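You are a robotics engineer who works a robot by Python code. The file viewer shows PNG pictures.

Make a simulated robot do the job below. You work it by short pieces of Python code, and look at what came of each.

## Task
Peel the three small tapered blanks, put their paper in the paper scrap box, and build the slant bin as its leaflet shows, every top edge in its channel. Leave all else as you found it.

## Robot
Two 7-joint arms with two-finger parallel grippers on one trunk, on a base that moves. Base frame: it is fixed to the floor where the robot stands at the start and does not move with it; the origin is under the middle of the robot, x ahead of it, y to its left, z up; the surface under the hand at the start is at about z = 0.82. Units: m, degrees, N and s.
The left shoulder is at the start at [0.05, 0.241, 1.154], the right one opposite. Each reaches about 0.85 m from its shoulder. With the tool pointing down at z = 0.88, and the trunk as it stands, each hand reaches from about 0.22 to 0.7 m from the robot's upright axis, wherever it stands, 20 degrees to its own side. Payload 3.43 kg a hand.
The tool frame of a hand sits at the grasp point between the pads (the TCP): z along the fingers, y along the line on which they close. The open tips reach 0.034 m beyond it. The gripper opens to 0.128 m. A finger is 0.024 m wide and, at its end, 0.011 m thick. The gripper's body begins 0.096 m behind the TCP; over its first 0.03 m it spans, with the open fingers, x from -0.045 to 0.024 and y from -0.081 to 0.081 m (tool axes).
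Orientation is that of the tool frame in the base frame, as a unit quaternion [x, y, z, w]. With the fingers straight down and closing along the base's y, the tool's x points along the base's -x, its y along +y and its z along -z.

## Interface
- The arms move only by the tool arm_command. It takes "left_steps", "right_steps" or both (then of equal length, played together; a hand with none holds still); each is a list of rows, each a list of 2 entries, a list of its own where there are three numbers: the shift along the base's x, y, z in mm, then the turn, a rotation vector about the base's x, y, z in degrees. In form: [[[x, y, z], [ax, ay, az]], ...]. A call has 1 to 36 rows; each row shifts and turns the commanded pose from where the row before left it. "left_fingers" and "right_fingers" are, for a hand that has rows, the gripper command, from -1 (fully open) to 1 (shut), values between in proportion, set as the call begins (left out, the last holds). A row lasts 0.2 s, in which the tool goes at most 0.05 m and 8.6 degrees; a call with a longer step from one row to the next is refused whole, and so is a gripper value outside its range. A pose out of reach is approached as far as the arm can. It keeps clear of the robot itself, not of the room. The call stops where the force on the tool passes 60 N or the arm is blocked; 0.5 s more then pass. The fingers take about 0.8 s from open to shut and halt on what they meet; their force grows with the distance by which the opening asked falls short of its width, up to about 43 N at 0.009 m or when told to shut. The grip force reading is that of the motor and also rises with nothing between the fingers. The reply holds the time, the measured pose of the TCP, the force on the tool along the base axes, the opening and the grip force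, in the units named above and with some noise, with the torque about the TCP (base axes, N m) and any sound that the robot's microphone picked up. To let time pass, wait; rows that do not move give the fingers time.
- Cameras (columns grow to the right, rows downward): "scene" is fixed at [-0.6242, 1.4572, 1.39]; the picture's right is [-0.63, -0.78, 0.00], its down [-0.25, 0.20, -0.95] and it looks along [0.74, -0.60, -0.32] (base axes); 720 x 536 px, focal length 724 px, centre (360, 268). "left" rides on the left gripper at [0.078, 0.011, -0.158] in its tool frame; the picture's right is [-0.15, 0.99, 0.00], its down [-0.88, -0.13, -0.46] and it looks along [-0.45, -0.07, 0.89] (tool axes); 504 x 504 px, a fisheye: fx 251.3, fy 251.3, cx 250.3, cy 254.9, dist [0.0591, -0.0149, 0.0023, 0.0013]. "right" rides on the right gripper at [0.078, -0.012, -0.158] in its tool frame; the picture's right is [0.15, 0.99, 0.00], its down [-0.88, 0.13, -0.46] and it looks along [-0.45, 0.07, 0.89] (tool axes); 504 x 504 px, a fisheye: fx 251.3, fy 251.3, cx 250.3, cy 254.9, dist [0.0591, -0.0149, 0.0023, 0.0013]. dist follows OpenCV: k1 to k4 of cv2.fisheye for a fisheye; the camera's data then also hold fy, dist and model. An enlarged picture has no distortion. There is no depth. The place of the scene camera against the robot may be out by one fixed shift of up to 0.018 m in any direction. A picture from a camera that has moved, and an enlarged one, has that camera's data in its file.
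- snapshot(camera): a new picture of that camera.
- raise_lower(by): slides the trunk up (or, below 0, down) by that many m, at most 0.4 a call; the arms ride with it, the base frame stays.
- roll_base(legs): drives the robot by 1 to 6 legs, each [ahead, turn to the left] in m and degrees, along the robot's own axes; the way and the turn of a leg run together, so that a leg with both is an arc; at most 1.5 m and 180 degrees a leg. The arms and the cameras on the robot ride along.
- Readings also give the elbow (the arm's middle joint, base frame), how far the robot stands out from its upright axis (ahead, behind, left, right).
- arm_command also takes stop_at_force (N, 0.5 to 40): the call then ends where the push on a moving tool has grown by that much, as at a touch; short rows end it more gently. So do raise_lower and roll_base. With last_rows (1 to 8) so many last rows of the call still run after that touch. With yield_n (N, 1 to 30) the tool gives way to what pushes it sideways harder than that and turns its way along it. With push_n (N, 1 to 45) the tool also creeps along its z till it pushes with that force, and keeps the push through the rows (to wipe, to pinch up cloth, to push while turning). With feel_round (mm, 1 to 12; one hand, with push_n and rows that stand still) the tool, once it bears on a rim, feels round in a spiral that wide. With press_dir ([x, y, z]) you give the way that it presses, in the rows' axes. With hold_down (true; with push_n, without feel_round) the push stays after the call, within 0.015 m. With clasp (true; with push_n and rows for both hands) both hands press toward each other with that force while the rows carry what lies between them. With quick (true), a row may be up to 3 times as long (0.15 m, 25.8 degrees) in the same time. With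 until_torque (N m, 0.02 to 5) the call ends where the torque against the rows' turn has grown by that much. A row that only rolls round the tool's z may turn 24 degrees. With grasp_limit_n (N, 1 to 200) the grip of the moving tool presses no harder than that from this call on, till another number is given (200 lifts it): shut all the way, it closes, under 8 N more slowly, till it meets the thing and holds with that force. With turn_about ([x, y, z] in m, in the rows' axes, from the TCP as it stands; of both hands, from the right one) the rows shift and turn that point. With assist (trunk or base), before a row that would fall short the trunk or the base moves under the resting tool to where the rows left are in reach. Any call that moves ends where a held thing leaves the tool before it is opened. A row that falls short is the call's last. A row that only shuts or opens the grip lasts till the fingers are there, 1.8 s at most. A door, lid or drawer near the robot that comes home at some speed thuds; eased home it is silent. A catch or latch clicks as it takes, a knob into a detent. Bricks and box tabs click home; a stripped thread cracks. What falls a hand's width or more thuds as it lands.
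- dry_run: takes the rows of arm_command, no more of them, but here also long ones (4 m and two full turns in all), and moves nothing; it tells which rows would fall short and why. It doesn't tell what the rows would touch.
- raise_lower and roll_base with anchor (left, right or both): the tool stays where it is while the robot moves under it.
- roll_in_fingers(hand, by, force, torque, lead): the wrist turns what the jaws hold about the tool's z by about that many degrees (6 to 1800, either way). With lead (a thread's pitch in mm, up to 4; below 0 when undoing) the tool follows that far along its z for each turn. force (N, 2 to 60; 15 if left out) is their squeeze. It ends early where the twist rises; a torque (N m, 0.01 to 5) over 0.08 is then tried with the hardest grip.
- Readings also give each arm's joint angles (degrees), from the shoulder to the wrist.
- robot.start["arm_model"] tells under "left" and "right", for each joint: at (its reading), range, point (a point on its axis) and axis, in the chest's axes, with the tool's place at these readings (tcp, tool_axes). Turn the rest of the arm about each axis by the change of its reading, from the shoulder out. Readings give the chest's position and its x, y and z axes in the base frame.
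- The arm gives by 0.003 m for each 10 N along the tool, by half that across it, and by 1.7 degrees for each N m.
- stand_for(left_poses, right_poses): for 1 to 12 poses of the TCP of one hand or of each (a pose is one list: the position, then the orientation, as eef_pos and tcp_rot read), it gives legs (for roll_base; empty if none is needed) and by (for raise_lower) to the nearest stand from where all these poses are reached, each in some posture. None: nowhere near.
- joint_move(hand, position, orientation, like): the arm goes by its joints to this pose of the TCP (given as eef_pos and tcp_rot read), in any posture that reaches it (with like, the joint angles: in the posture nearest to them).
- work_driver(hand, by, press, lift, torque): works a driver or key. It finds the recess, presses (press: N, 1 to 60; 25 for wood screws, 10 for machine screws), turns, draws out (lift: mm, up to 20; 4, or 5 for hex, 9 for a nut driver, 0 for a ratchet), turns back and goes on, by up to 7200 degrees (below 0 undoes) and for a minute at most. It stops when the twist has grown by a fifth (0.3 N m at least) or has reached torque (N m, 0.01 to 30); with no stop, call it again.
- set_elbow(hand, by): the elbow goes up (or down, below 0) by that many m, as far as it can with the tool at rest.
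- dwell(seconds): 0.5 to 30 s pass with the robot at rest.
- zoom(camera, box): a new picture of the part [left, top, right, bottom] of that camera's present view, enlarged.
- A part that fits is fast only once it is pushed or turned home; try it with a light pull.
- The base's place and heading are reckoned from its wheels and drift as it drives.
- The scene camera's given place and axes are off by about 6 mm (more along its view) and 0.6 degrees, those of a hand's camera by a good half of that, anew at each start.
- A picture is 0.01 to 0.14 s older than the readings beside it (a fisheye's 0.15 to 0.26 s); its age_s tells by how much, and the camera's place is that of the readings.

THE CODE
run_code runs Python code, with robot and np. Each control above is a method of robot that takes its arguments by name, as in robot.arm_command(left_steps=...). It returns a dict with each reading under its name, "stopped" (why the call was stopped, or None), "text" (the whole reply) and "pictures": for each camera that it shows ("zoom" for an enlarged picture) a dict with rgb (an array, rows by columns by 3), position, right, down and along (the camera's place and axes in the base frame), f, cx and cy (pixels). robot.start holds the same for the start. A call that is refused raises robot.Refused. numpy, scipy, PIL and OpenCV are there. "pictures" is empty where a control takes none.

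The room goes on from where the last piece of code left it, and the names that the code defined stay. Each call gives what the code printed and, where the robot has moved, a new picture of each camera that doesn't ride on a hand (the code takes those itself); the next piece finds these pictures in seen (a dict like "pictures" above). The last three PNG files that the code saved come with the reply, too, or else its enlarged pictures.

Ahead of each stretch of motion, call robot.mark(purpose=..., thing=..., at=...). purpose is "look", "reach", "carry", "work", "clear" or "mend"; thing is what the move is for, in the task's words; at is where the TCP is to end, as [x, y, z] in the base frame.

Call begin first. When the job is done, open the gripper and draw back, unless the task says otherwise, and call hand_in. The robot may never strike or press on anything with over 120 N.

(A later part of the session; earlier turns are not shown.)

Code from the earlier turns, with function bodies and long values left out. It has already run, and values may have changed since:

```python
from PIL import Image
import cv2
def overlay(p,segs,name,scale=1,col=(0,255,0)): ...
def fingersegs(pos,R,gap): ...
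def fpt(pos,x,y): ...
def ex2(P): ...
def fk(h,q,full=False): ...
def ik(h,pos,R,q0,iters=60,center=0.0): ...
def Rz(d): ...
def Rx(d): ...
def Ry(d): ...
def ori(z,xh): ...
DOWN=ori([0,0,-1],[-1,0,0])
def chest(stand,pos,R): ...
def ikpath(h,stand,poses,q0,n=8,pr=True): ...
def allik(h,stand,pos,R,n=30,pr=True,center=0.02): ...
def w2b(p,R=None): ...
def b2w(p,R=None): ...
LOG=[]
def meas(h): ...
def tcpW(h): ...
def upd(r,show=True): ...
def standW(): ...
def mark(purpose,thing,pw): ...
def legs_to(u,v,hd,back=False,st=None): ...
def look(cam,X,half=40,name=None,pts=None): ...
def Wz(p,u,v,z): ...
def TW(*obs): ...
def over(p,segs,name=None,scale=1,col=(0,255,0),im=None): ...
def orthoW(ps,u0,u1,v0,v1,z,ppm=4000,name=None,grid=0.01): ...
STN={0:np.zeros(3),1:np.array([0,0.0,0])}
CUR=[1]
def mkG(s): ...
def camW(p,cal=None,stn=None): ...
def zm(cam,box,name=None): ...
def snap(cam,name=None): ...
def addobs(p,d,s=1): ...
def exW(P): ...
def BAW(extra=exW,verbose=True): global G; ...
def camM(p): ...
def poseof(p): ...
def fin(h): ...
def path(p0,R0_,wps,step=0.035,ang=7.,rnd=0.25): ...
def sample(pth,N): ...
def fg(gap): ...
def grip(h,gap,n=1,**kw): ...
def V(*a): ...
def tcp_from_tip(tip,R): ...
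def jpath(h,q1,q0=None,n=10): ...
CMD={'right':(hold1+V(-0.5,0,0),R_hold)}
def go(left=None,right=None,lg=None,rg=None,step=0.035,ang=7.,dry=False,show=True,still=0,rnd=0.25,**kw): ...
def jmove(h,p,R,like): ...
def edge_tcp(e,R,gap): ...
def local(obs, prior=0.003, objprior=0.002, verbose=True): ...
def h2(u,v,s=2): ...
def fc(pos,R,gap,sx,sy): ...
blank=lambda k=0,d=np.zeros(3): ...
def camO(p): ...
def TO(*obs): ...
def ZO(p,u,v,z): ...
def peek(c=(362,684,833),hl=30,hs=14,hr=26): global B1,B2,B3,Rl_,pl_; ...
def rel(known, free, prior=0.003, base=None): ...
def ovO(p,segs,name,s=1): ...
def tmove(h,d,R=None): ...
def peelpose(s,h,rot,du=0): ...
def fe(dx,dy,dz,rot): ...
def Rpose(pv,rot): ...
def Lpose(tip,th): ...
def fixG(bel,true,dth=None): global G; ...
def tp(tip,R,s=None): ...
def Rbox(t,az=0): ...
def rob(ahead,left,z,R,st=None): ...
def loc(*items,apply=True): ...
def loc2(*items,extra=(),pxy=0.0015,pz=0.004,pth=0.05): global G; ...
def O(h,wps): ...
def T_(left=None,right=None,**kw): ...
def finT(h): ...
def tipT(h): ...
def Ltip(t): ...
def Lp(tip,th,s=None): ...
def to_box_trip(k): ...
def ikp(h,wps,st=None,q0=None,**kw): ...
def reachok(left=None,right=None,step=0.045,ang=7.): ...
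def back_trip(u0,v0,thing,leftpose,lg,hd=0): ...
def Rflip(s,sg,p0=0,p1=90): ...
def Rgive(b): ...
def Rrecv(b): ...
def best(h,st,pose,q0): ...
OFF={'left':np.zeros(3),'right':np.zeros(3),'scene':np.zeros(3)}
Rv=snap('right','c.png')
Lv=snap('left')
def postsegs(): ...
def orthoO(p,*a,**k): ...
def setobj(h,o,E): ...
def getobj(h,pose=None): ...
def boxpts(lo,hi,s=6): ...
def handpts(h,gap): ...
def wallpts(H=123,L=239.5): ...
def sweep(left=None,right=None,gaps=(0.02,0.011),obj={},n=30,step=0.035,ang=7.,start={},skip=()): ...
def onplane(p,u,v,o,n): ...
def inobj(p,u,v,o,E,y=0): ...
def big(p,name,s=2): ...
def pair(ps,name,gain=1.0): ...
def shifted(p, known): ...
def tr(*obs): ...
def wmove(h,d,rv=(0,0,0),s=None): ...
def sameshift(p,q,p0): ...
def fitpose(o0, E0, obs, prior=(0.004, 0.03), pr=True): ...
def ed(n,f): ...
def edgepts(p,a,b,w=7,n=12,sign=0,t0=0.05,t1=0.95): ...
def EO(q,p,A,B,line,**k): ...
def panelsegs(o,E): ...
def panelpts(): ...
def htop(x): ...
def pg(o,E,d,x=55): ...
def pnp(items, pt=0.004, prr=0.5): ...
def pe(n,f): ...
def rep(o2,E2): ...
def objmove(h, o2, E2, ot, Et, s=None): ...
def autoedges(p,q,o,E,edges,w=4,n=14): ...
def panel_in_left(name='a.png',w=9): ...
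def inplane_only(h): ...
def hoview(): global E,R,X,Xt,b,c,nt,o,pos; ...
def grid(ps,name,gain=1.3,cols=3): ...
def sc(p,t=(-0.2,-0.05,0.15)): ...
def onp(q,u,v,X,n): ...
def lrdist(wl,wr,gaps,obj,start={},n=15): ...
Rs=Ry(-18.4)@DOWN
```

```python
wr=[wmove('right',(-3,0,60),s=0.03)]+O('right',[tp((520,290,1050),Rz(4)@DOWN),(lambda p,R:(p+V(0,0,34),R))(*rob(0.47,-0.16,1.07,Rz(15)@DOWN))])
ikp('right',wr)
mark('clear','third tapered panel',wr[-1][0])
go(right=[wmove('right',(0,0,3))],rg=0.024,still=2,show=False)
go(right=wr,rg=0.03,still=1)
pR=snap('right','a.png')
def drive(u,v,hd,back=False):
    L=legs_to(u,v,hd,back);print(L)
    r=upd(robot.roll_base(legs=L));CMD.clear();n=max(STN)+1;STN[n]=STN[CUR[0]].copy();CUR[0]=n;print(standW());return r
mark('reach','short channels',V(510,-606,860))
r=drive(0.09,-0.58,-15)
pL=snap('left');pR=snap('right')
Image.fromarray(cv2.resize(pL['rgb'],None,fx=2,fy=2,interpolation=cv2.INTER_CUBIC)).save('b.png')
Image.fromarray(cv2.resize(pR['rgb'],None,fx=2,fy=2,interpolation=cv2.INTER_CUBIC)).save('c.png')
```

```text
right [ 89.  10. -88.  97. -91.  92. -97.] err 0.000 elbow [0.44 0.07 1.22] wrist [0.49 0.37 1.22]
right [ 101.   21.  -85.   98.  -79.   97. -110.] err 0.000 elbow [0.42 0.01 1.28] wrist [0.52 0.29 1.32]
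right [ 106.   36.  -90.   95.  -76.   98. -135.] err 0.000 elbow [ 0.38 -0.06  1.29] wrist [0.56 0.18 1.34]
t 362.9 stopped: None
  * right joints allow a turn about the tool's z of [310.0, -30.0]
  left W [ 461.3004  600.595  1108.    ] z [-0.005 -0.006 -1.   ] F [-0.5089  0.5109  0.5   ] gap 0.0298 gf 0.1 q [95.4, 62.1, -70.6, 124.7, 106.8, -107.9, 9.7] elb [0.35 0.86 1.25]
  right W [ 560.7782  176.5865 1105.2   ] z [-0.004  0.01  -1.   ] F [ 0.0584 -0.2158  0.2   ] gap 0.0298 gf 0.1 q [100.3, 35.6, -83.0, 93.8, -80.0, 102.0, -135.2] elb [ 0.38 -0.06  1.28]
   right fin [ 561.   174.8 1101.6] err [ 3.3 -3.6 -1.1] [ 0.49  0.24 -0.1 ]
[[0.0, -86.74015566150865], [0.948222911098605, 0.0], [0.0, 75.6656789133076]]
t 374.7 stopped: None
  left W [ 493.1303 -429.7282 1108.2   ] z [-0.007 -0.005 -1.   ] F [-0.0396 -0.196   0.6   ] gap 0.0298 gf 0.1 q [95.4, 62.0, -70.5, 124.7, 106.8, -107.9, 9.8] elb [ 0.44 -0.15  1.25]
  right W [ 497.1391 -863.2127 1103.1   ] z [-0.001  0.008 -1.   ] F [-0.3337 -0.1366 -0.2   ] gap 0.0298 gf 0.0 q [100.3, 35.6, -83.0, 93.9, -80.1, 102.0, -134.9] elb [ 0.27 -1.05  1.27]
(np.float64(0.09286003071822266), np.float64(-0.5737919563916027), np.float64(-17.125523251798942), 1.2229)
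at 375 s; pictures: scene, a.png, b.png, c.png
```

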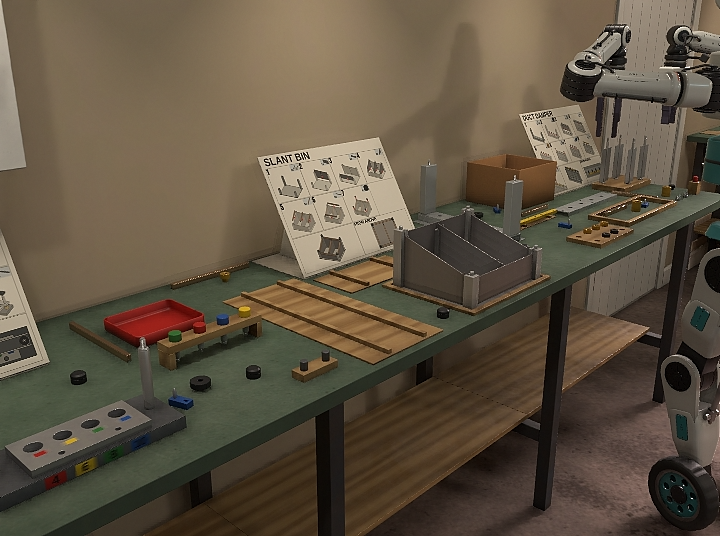

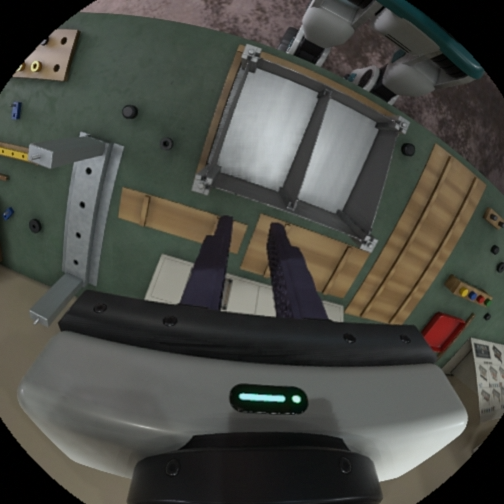

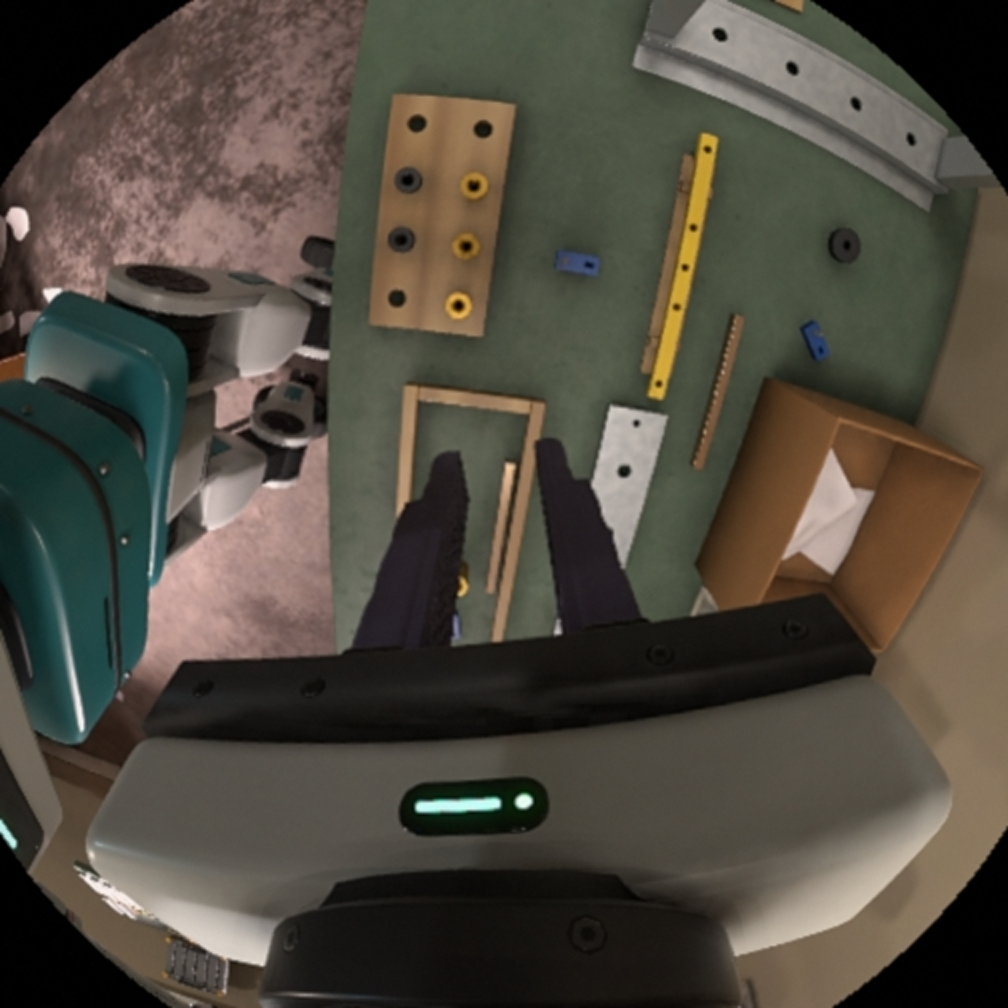

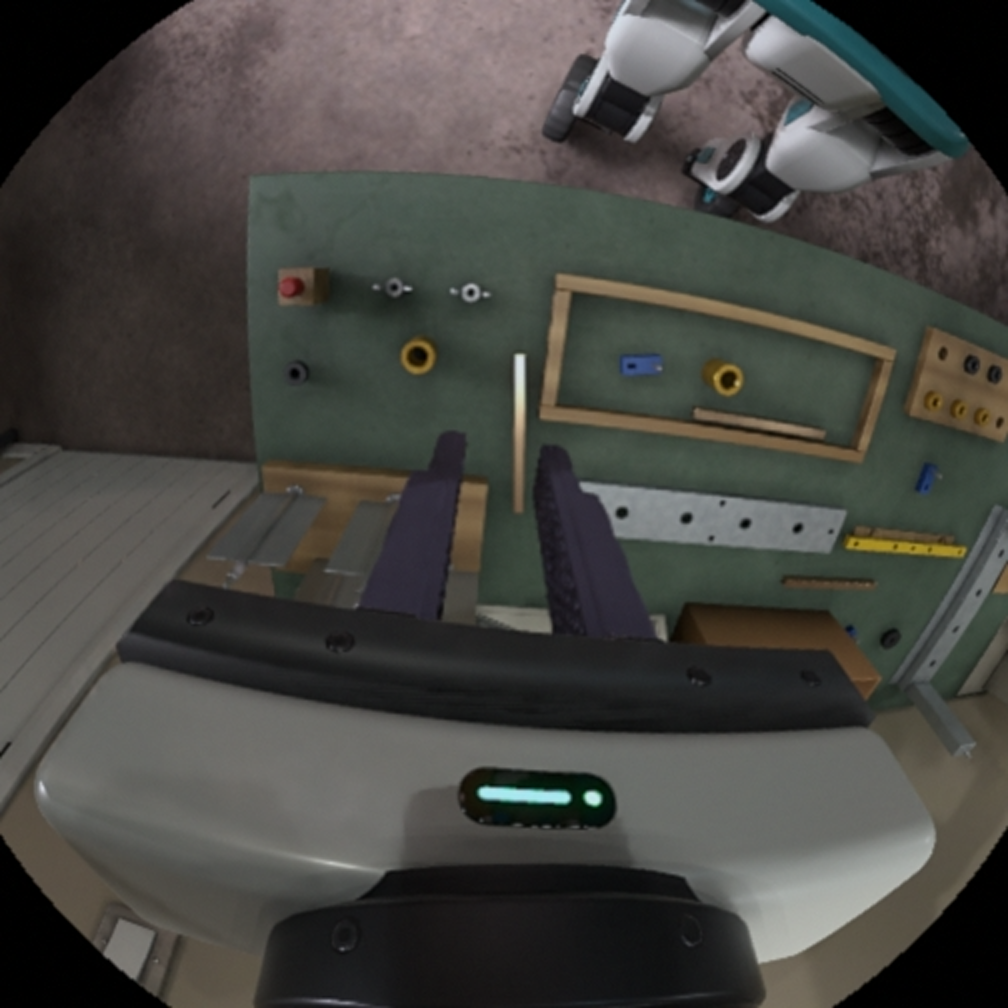

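```python
OFF['left']=V(0,0,0);OFF['right']=V(0,0,1.5)
zl=zm('left',[215,185,305,275]);zl2=zm('left',[225,215,285,275])
zr=zm('right',[335,170,445,280]);zr2=zm('right',[335,185,385,235]);zr3=zm('right',[390,190,440,240]);zr4=zm('right',[215,168,305,258])
grid([zl,zl2,zr,zr2,zr3,zr4],'a.png',1.2)
orthoO(pR,0.36,0.78,-1.0,-0.42,0.8325,ppm=2200,name='b.png',grid=0.02)
orthoO(pL,0.36,0.78,-0.75,-0.30,0.8325,ppm=2200,name='c.png',grid=0.02)
```

```text
at 375 s; pictures: a.png, b.png, c.png
```

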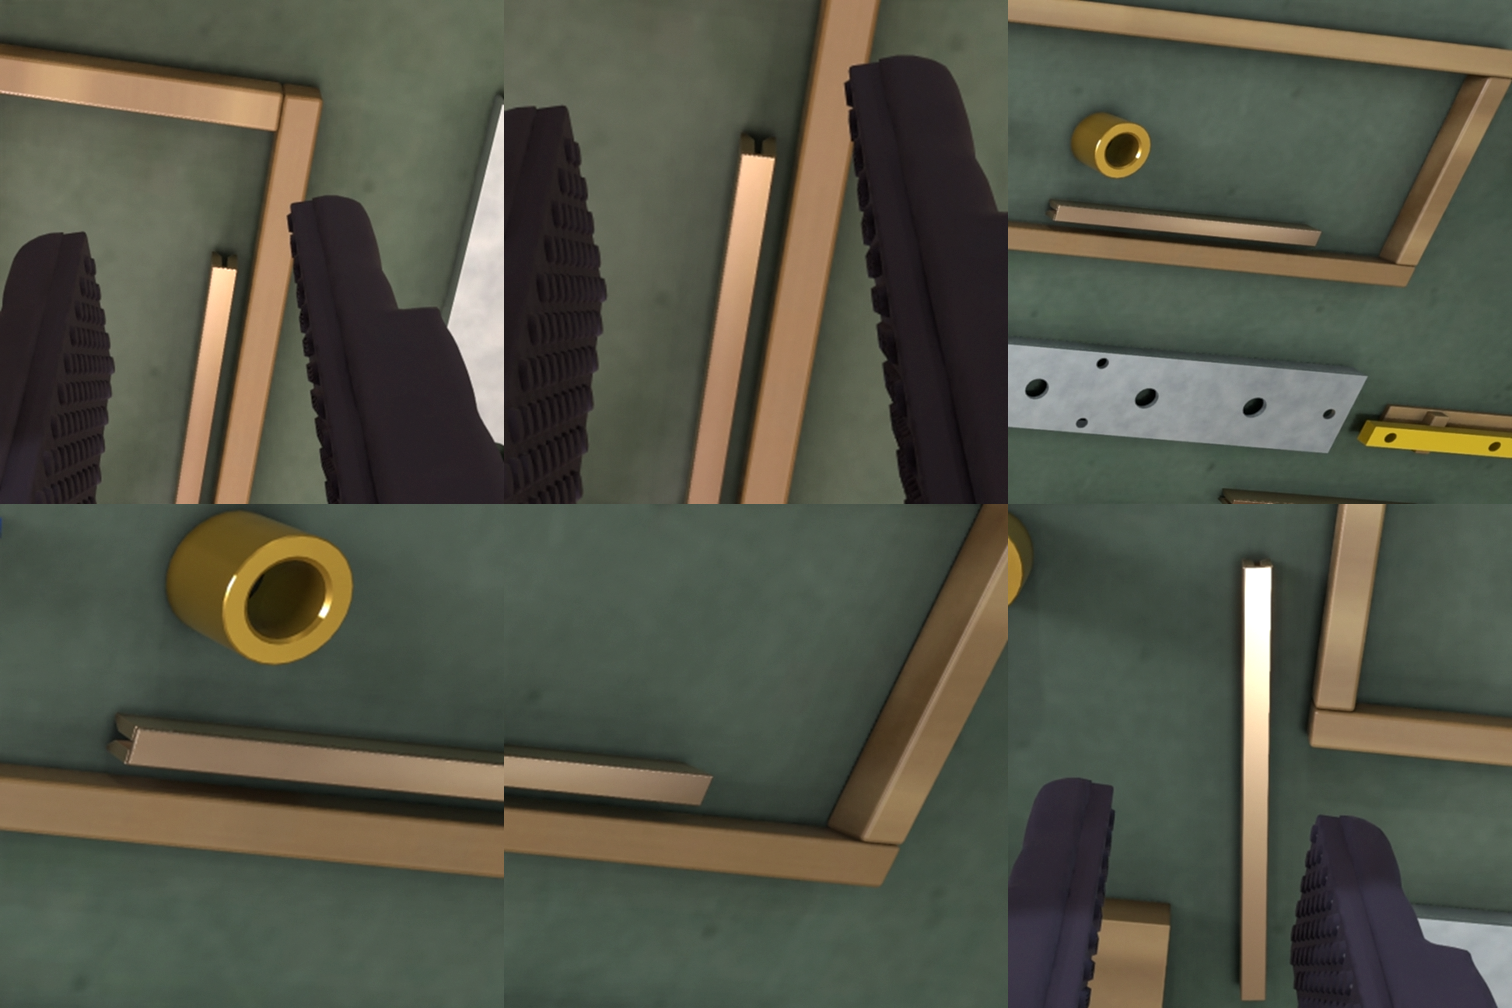

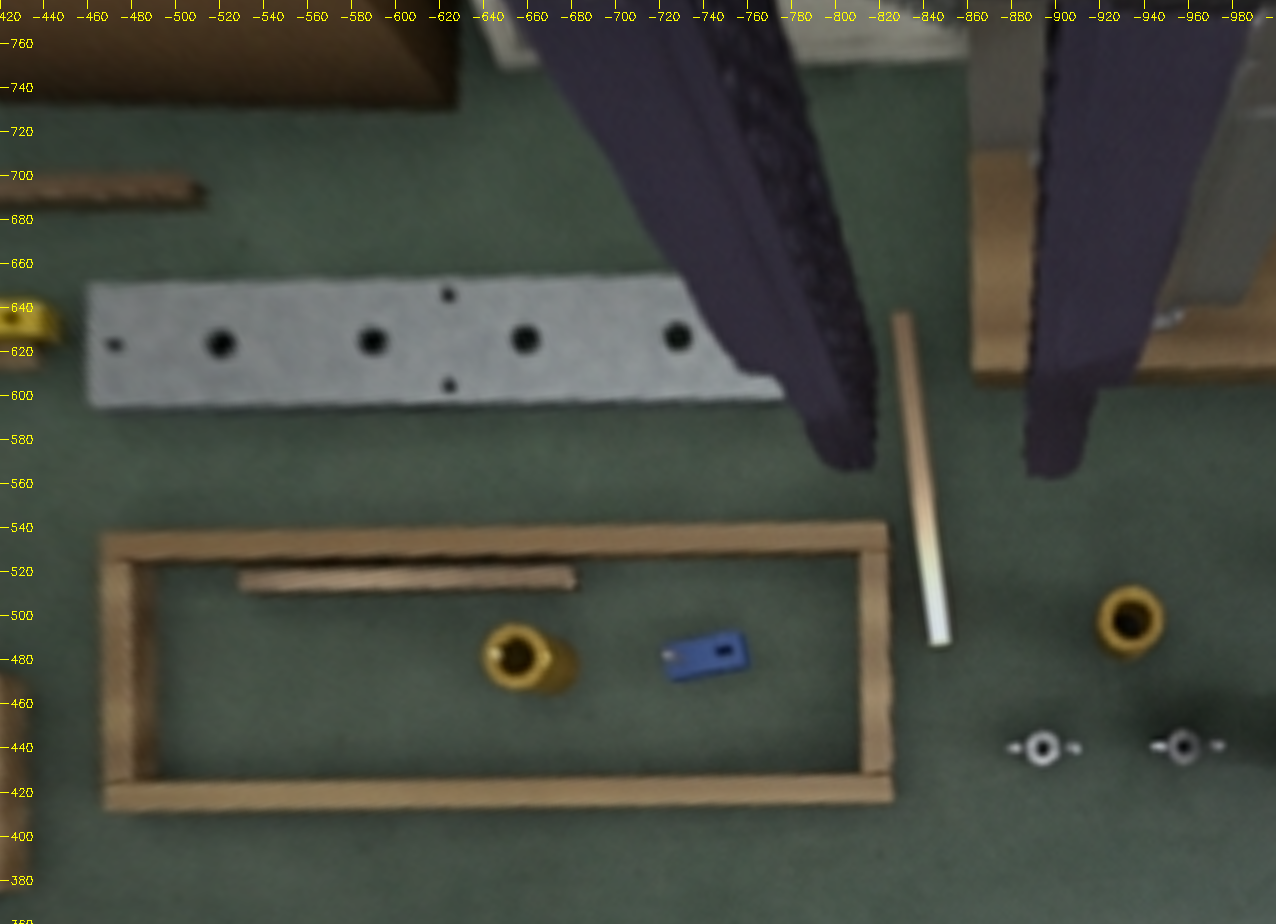

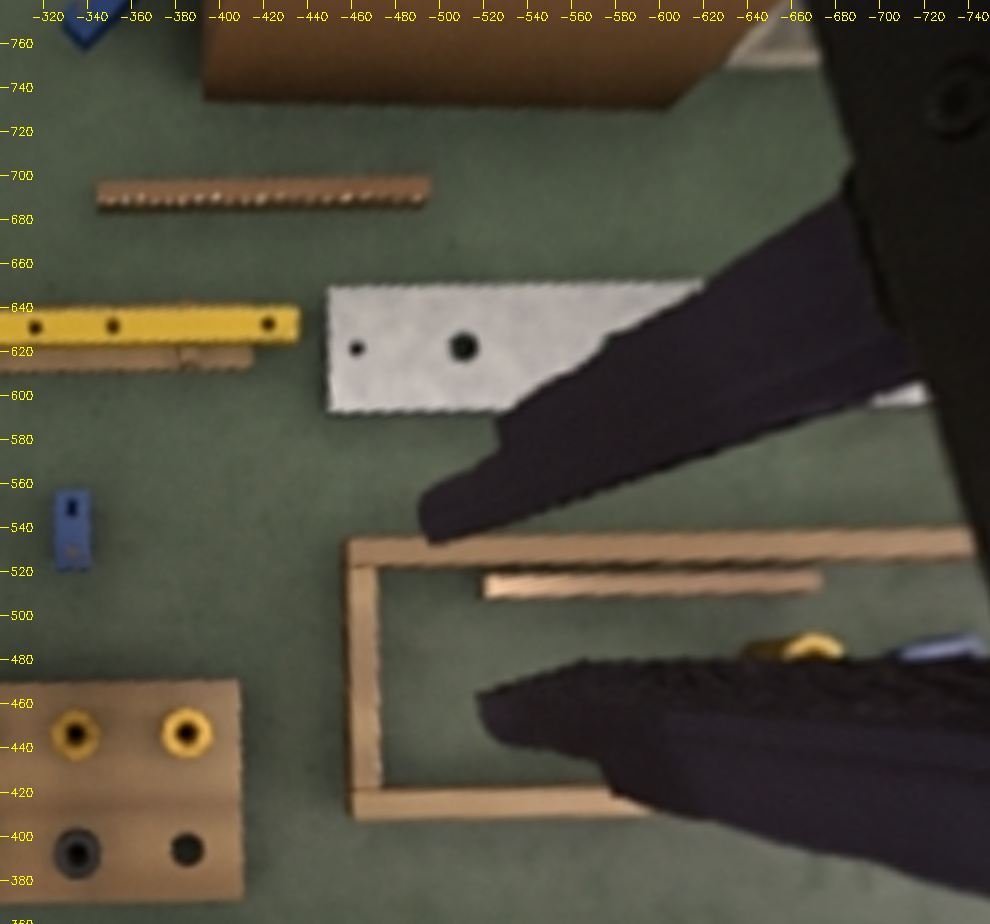

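```python
print('ch4 left end',TO((zl2,254,155),(zr3,202,285)),'frame corner',TO((zl,321,99),(zr3,376,381)))
wl=[tp((500,-520,990),Rz(-84)@DOWN),tp((501,-600,890),Rz(-89.3)@DOWN),tp((501,-600,860),Rz(-89.3)@DOWN,0.02)]
wr=[tp((550,-842,940),Rz(5)@DOWN),tp((561,-838,860),Rz(6.5)@DOWN,0.025)]
ikp('left',wl);ikp('right',wr);lrdist(wl,wr,(0.02,0.02),{})
if reachok(O('left',wl),O('right',wr)):
    mark('reach','short channels',wl[-1][0])
    T_(left=wl,right=wr,lg=0.015,rg=0.018,still=2)
    pL=snap('left');pR=snap('right')
    orthoO(pL,0.44,0.56,-0.72,-0.45,0.8315,ppm=4500,name='a.png',grid=0.01)
    orthoO(pR,0.47,0.66,-0.90,-0.78,0.8315,ppm=4500,name='b.png',grid=0.01)
    zl=look('left',[V(513,-522,825)],half=22);zl2=look('left',[V(525,-465,825)],half=30);zr=look('right',[V(487,-847,825)],half=22);zr2=look('right',[V(505,-560,825)],half=22);zr3=look('right',[V(513,-680,825)],half=22)
    grid([zl,zl2,zr,zr2,zr3],'c.png',1.2)
    print(tipT('left')*1000,tipT('right')*1000)
```

```text
ch4 left end (array([ 516.2778, -524.201 ,  828.0256]), array([1.2899, 1.2899])) frame corner (array([ 538.0849, -460.4566,  827.9378]), array([1.5082, 1.5082]))
left [ 94.  47. -87. 122.  95. -94.   8.] err 0.000 elbow [ 0.49 -0.22  1.24] wrist [ 0.5  -0.52  1.26]
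left [ 83.  31. -94. 110.  82. -85.   7.] err 0.000 elbow [ 0.52 -0.3   1.19] wrist [ 0.5  -0.6   1.16]
left [ 80.  31. -96. 109.  79. -82.   7.] err 0.000 elbow [ 0.51 -0.3   1.17] wrist [ 0.5  -0.6   1.13]
right [  85.   27.  -85.   84.  -94.   92. -145.] err 0.000 elbow [ 0.31 -1.02  1.2 ] wrist [ 0.55 -0.84  1.21]
right [  79.   23.  -91.   78.  -98.   83. -149.] err 0.000 elbow [ 0.31 -1.    1.17] wrist [ 0.56 -0.84  1.13]
[292, 277, 261, 245, 229, 214, 197, 182, 165, 150, 134, 122, 113, 110, 109]
every row is in reach
t 377.2 stopped: None
  * left_mean force [0.12, 0.12, -0.12]
  * right_mean force [-0.06, -0.2, -0.12]
  * left joints allow a turn about the tool's z of [180.0, -180.0]
  * right joints allow a turn about the tool's z of [320.0, -20.0]
  left W [ 504.0421 -600.8815  893.4   ] z [ 0.002  0.004 -1.   ] F [ 0.5683 -0.2169 -0.3   ] gap 0.0147 gf 0.0 q [74.4, 30.2, -88.5, 107.6, 75.3, -88.2, 4.9] elb [ 0.51 -0.3   1.15]
  right W [ 561.3807 -837.1215  893.7   ] z [ 0.002 -0.004 -1.   ] F [ 0.0208  0.6079 -0.3   ] gap 0.0176 gf 0.0 q [81.1, 23.7, -92.7, 78.2, -97.0, 82.3, -148.0] elb [ 0.32 -1.    1.17]
   left fin [ 502.9 -599.8  892.6] err [ 1.9  0.2 -1.4] [ 0.34  0.08 -0.03]
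   right fin [ 562.  -837.6  893. ] err [1.  0.4 0.5] [-0.23 -0.21 -0.28]
[ 502.8108 -599.6697  858.7332] [ 562.1454 -837.7055  860.5281]
at 377 s; pictures: scene, a.png, b.png, c.png
```

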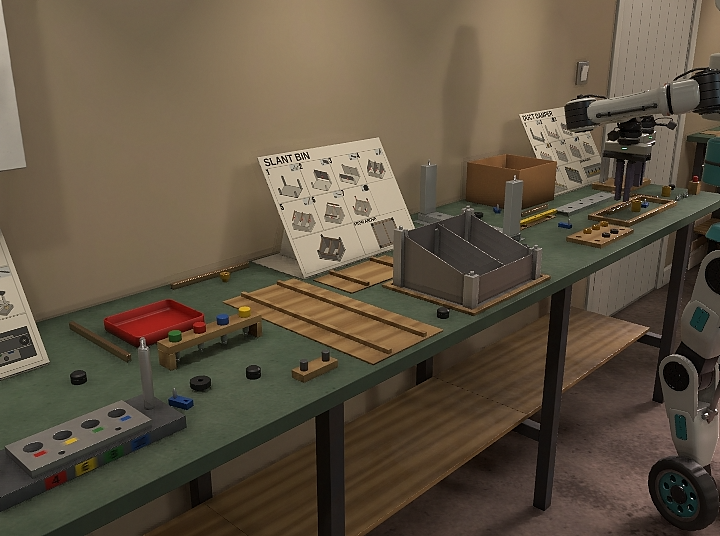

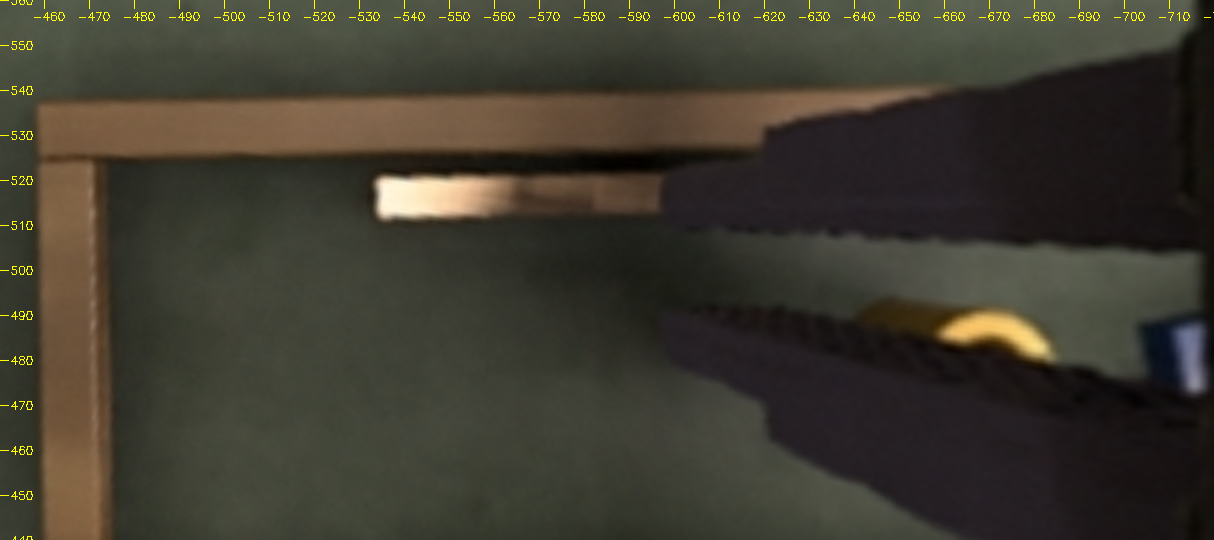

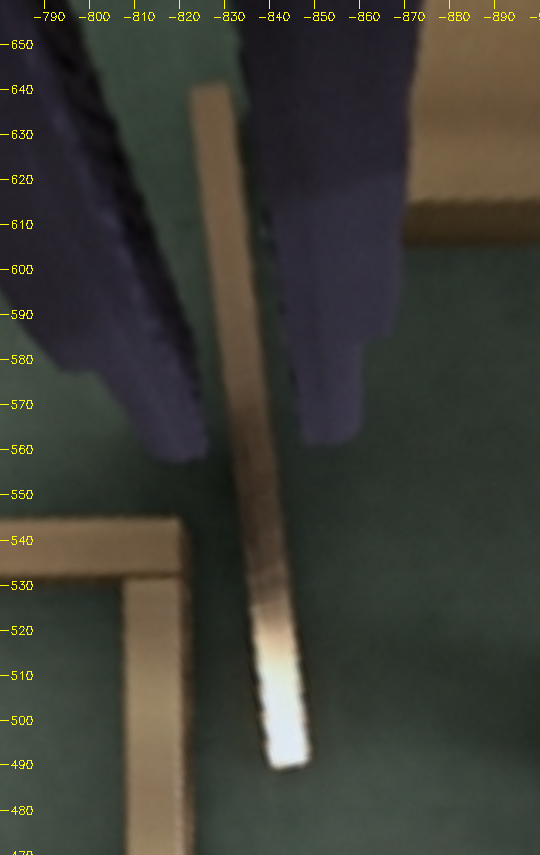

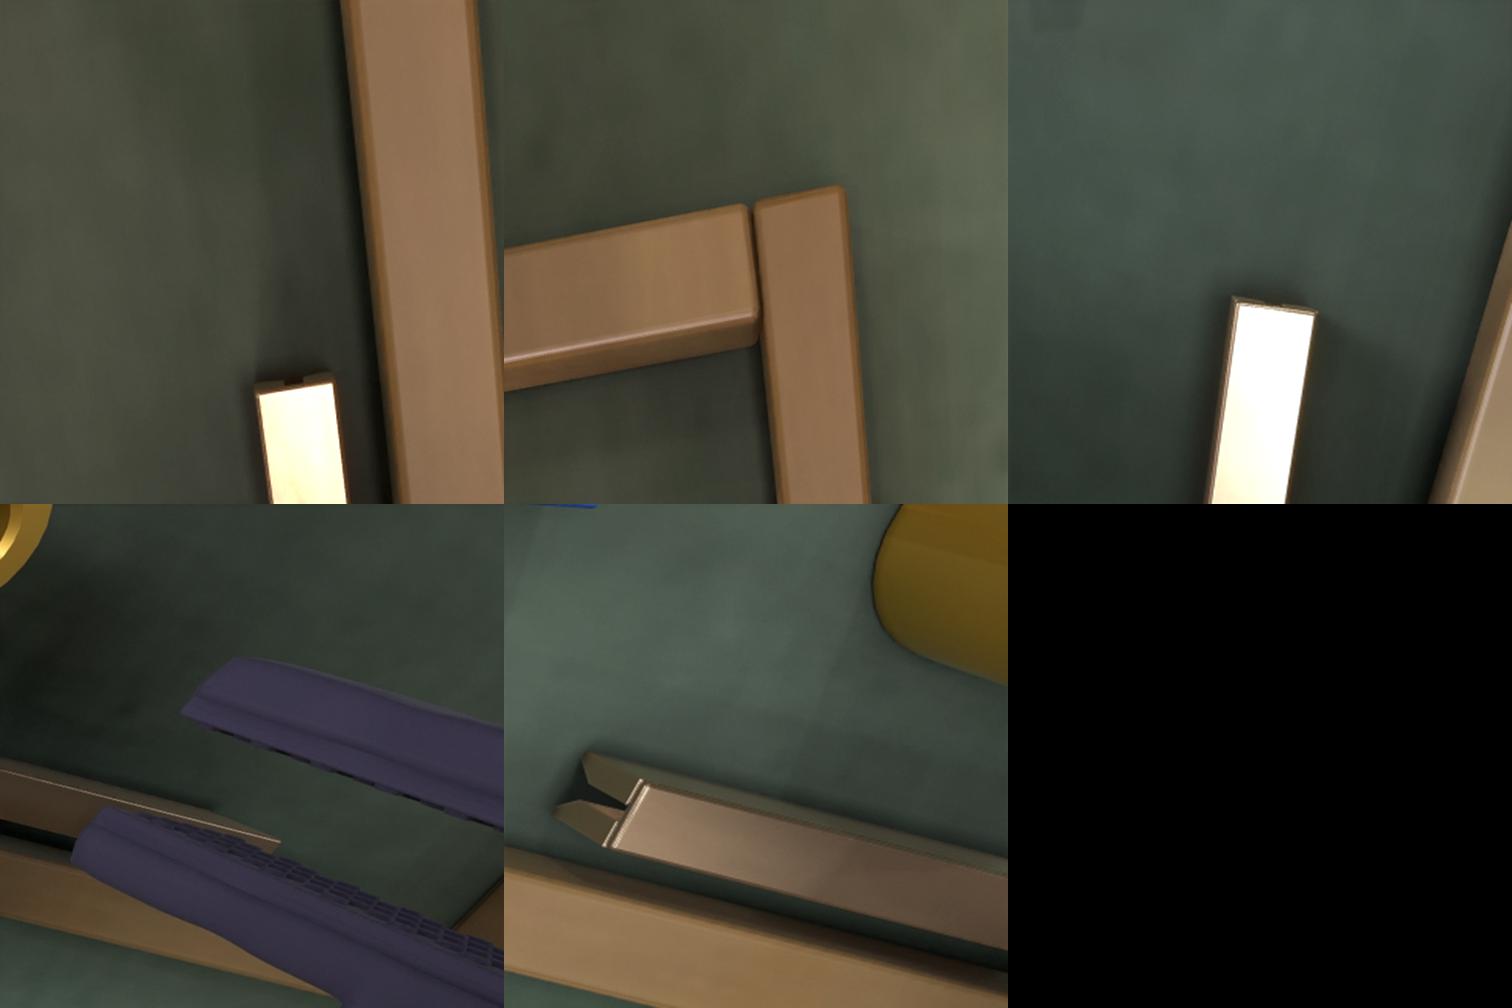

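```python
print('left end',ZO(zl,294,386,0.8315),'corner',ZO(zl2,341,186,0.8315))
print('right end top',ZO(zr3,124,311,0.8315),'bottom',ZO(zr3,65,279,0.8195))
orthoO(pR,0.40,0.56,-0.84,-0.44,0.8315,ppm=3200,name='a.png',grid=0.02)
Image.fromarray(cv2.resize(pL['rgb'],None,fx=2,fy=2,interpolation=cv2.INTER_CUBIC)).save('b.png')
a=look('scene',[V(500,-600,830)],half=28,name='c.png')
print(camO(pL)['position'],camO(pR)['position'],pL.get('age_s'))
```

```text
left end [ 516.3483 -534.3258  831.5   ] corner [ 537.9115 -458.8712  831.5   ]
right end top [ 521.1917 -694.1164  831.5   ] bottom [ 521.1823 -695.0477  819.5   ]
[ 0.5146 -0.5186  1.0543] [ 0.4856 -0.8564  1.0547] 0.234
at 377 s; pictures: a.png, b.png, c.png
```

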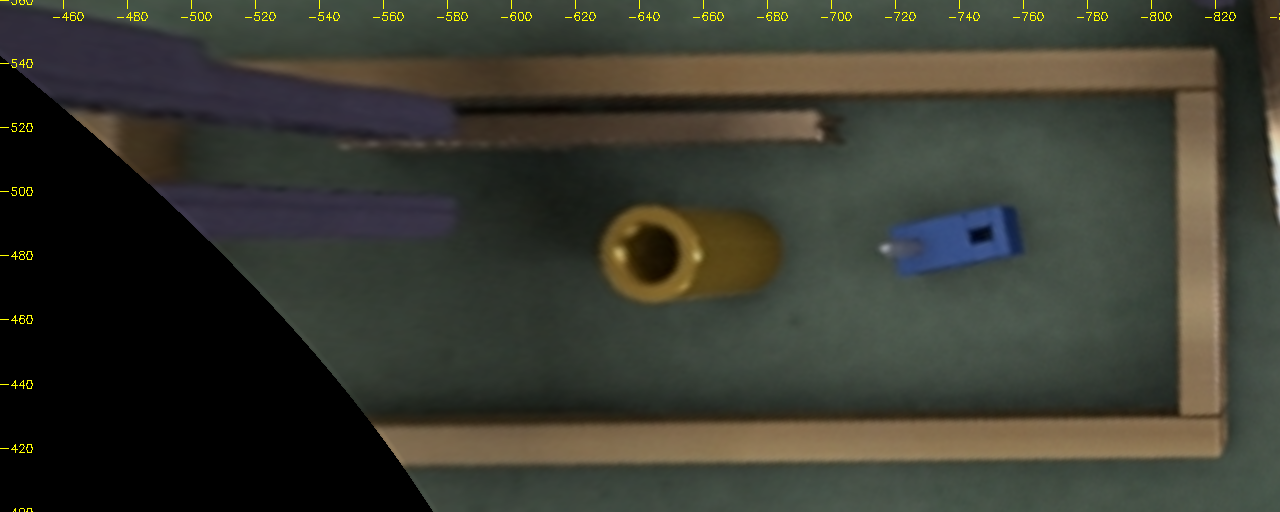

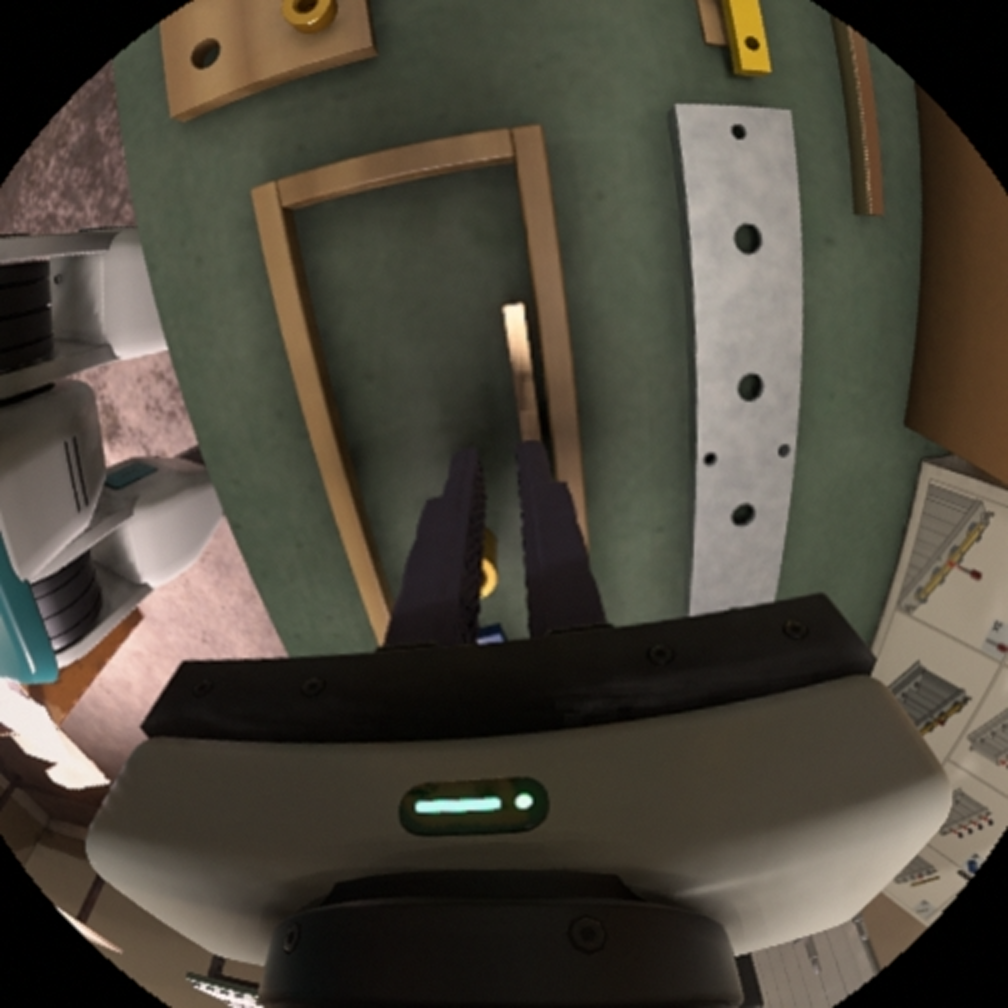

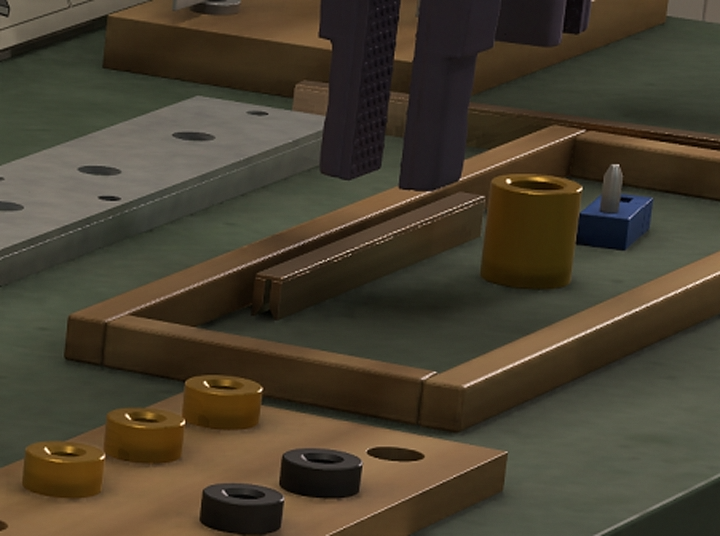

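```python
r=upd(robot.dwell(seconds=0.6),False);print(r['clock'],r['left_mean force'])
zl=look('left',[V(515,-530,825)],half=22);zr3=look('right',[V(518,-690,825)],half=22);zr2=look('right',[V(505,-590,845)],half=26)
a=look('scene',[V(515,-560,830)],half=14,name='c.png')
grid([zl,zr3,zr2],'a.png',1.2)
orthoO(snap('left'),0.44,0.56,-0.72,-0.45,0.8315,ppm=4500,name='b.png',grid=0.01)
```

```text
378.0 [0.51, -0.07, -0.35]
at 378 s; pictures: scene, c.png, a.png, b.png
```

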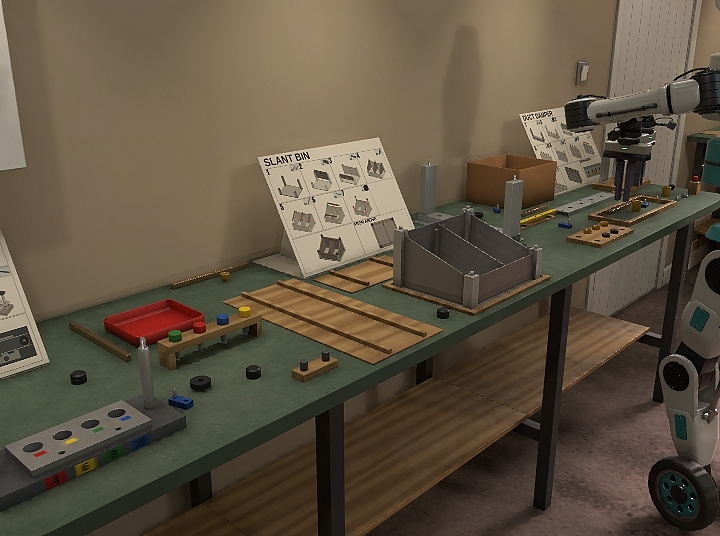

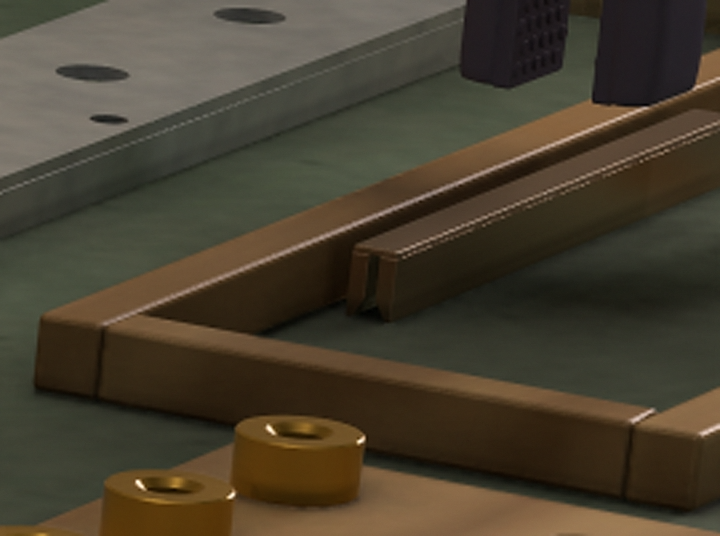

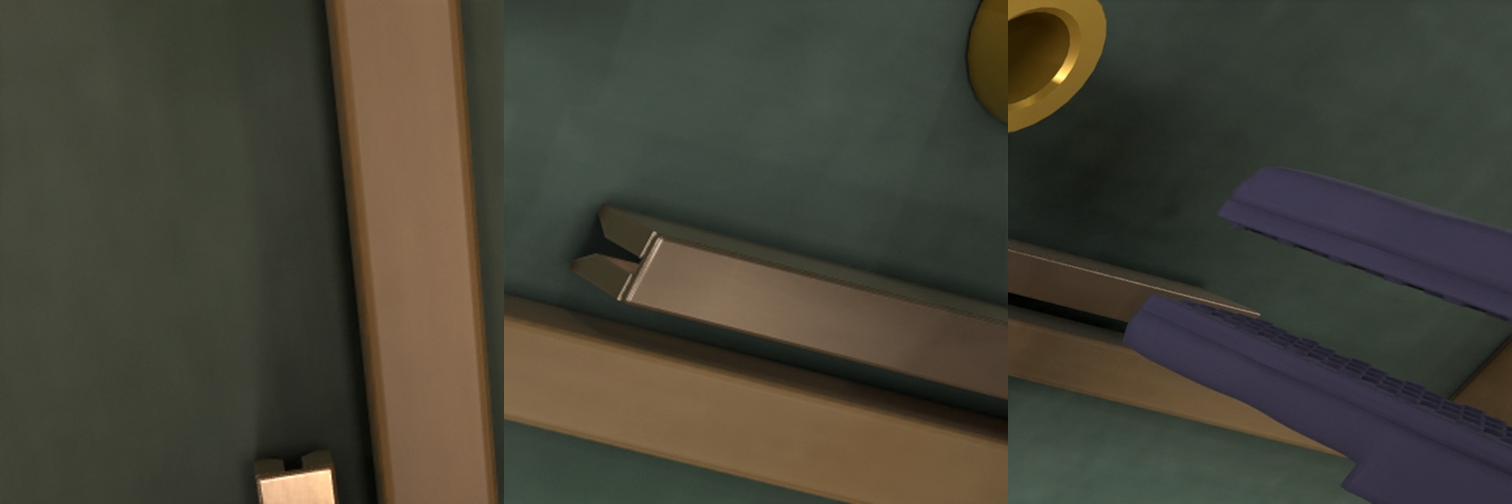

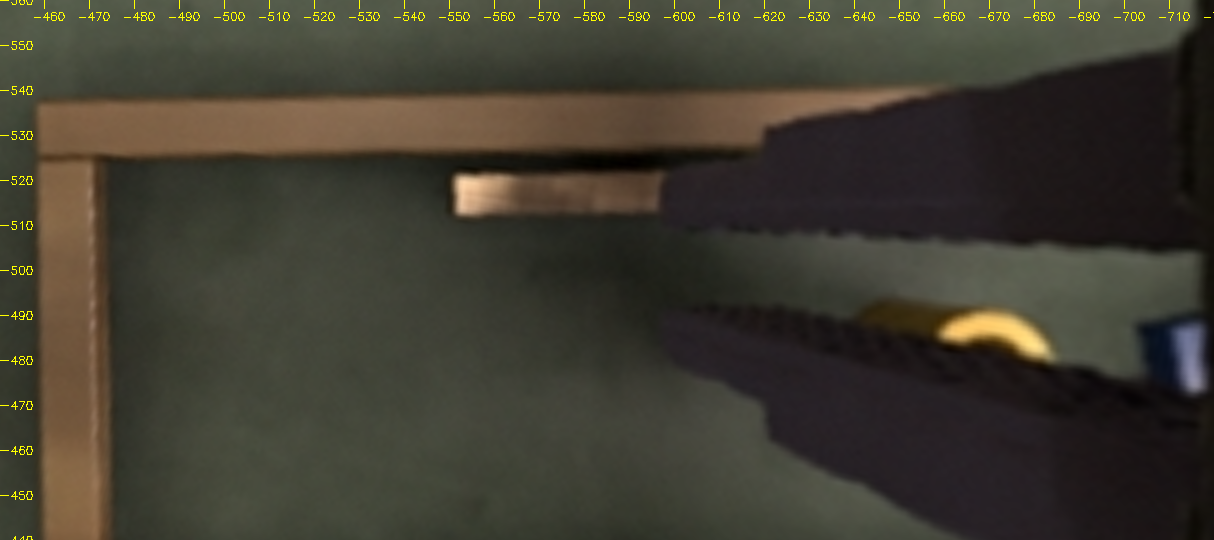

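```python
mark('work','short channel in the frame',V(514,-635,866))
go(left=[wmove('left',(11,-12,-6)),wmove('left',(11.2,-35,-21))],step=0.02,lg=0,show=False)
r=upd(robot.arm_command(left_steps=[[[0,0,0],[0,0,0]]]*3,push_n=4,hold_down=True));CMD.pop('left',None)
print(tipT('left')*1000)
pL=snap('left');orthoO(pL,0.44,0.56,-0.72,-0.45,0.8315,ppm=4500,name='b.png',grid=0.01)
a=look('scene',[V(515,-630,830)],half=20,name='c.png')
orthoO(snap('right'),0.40,0.56,-0.84,-0.44,0.8315,ppm=3200,name='a.png',grid=0.02)
```

```text
t 380.0 stopped: None
  * left_mean force [0.02, -0.06, 0.32]
  * left_still pressing with 4
  * right_mean force [0.1, 0.2, -0.21]
  * left joints allow a turn about the tool's z of [170.0, -180.0]
  left W [ 513.1306 -635.6713  867.8   ] z [ 0.004 -0.005 -1.   ] F [-0.8425  0.3743  2.6   ] gap 0.0 gf 33.4 q [72.4, 23.7, -89.5, 98.8, 72.8, -85.8, 3.1] elb [ 0.51 -0.34  1.13]
  right W [ 561.2629 -837.1997  894.2   ] z [ 0.002 -0.004 -1.   ] F [-0.5475  0.8248 -0.7   ] gap 0.0176 gf 0.2 q [81.2, 23.8, -92.7, 78.2, -97.0, 82.3, -148.0] elb [ 0.31 -1.    1.18]
[ 513.815  -635.4888  833.8485]
at 380 s; pictures: scene, b.png, c.png, a.png
```

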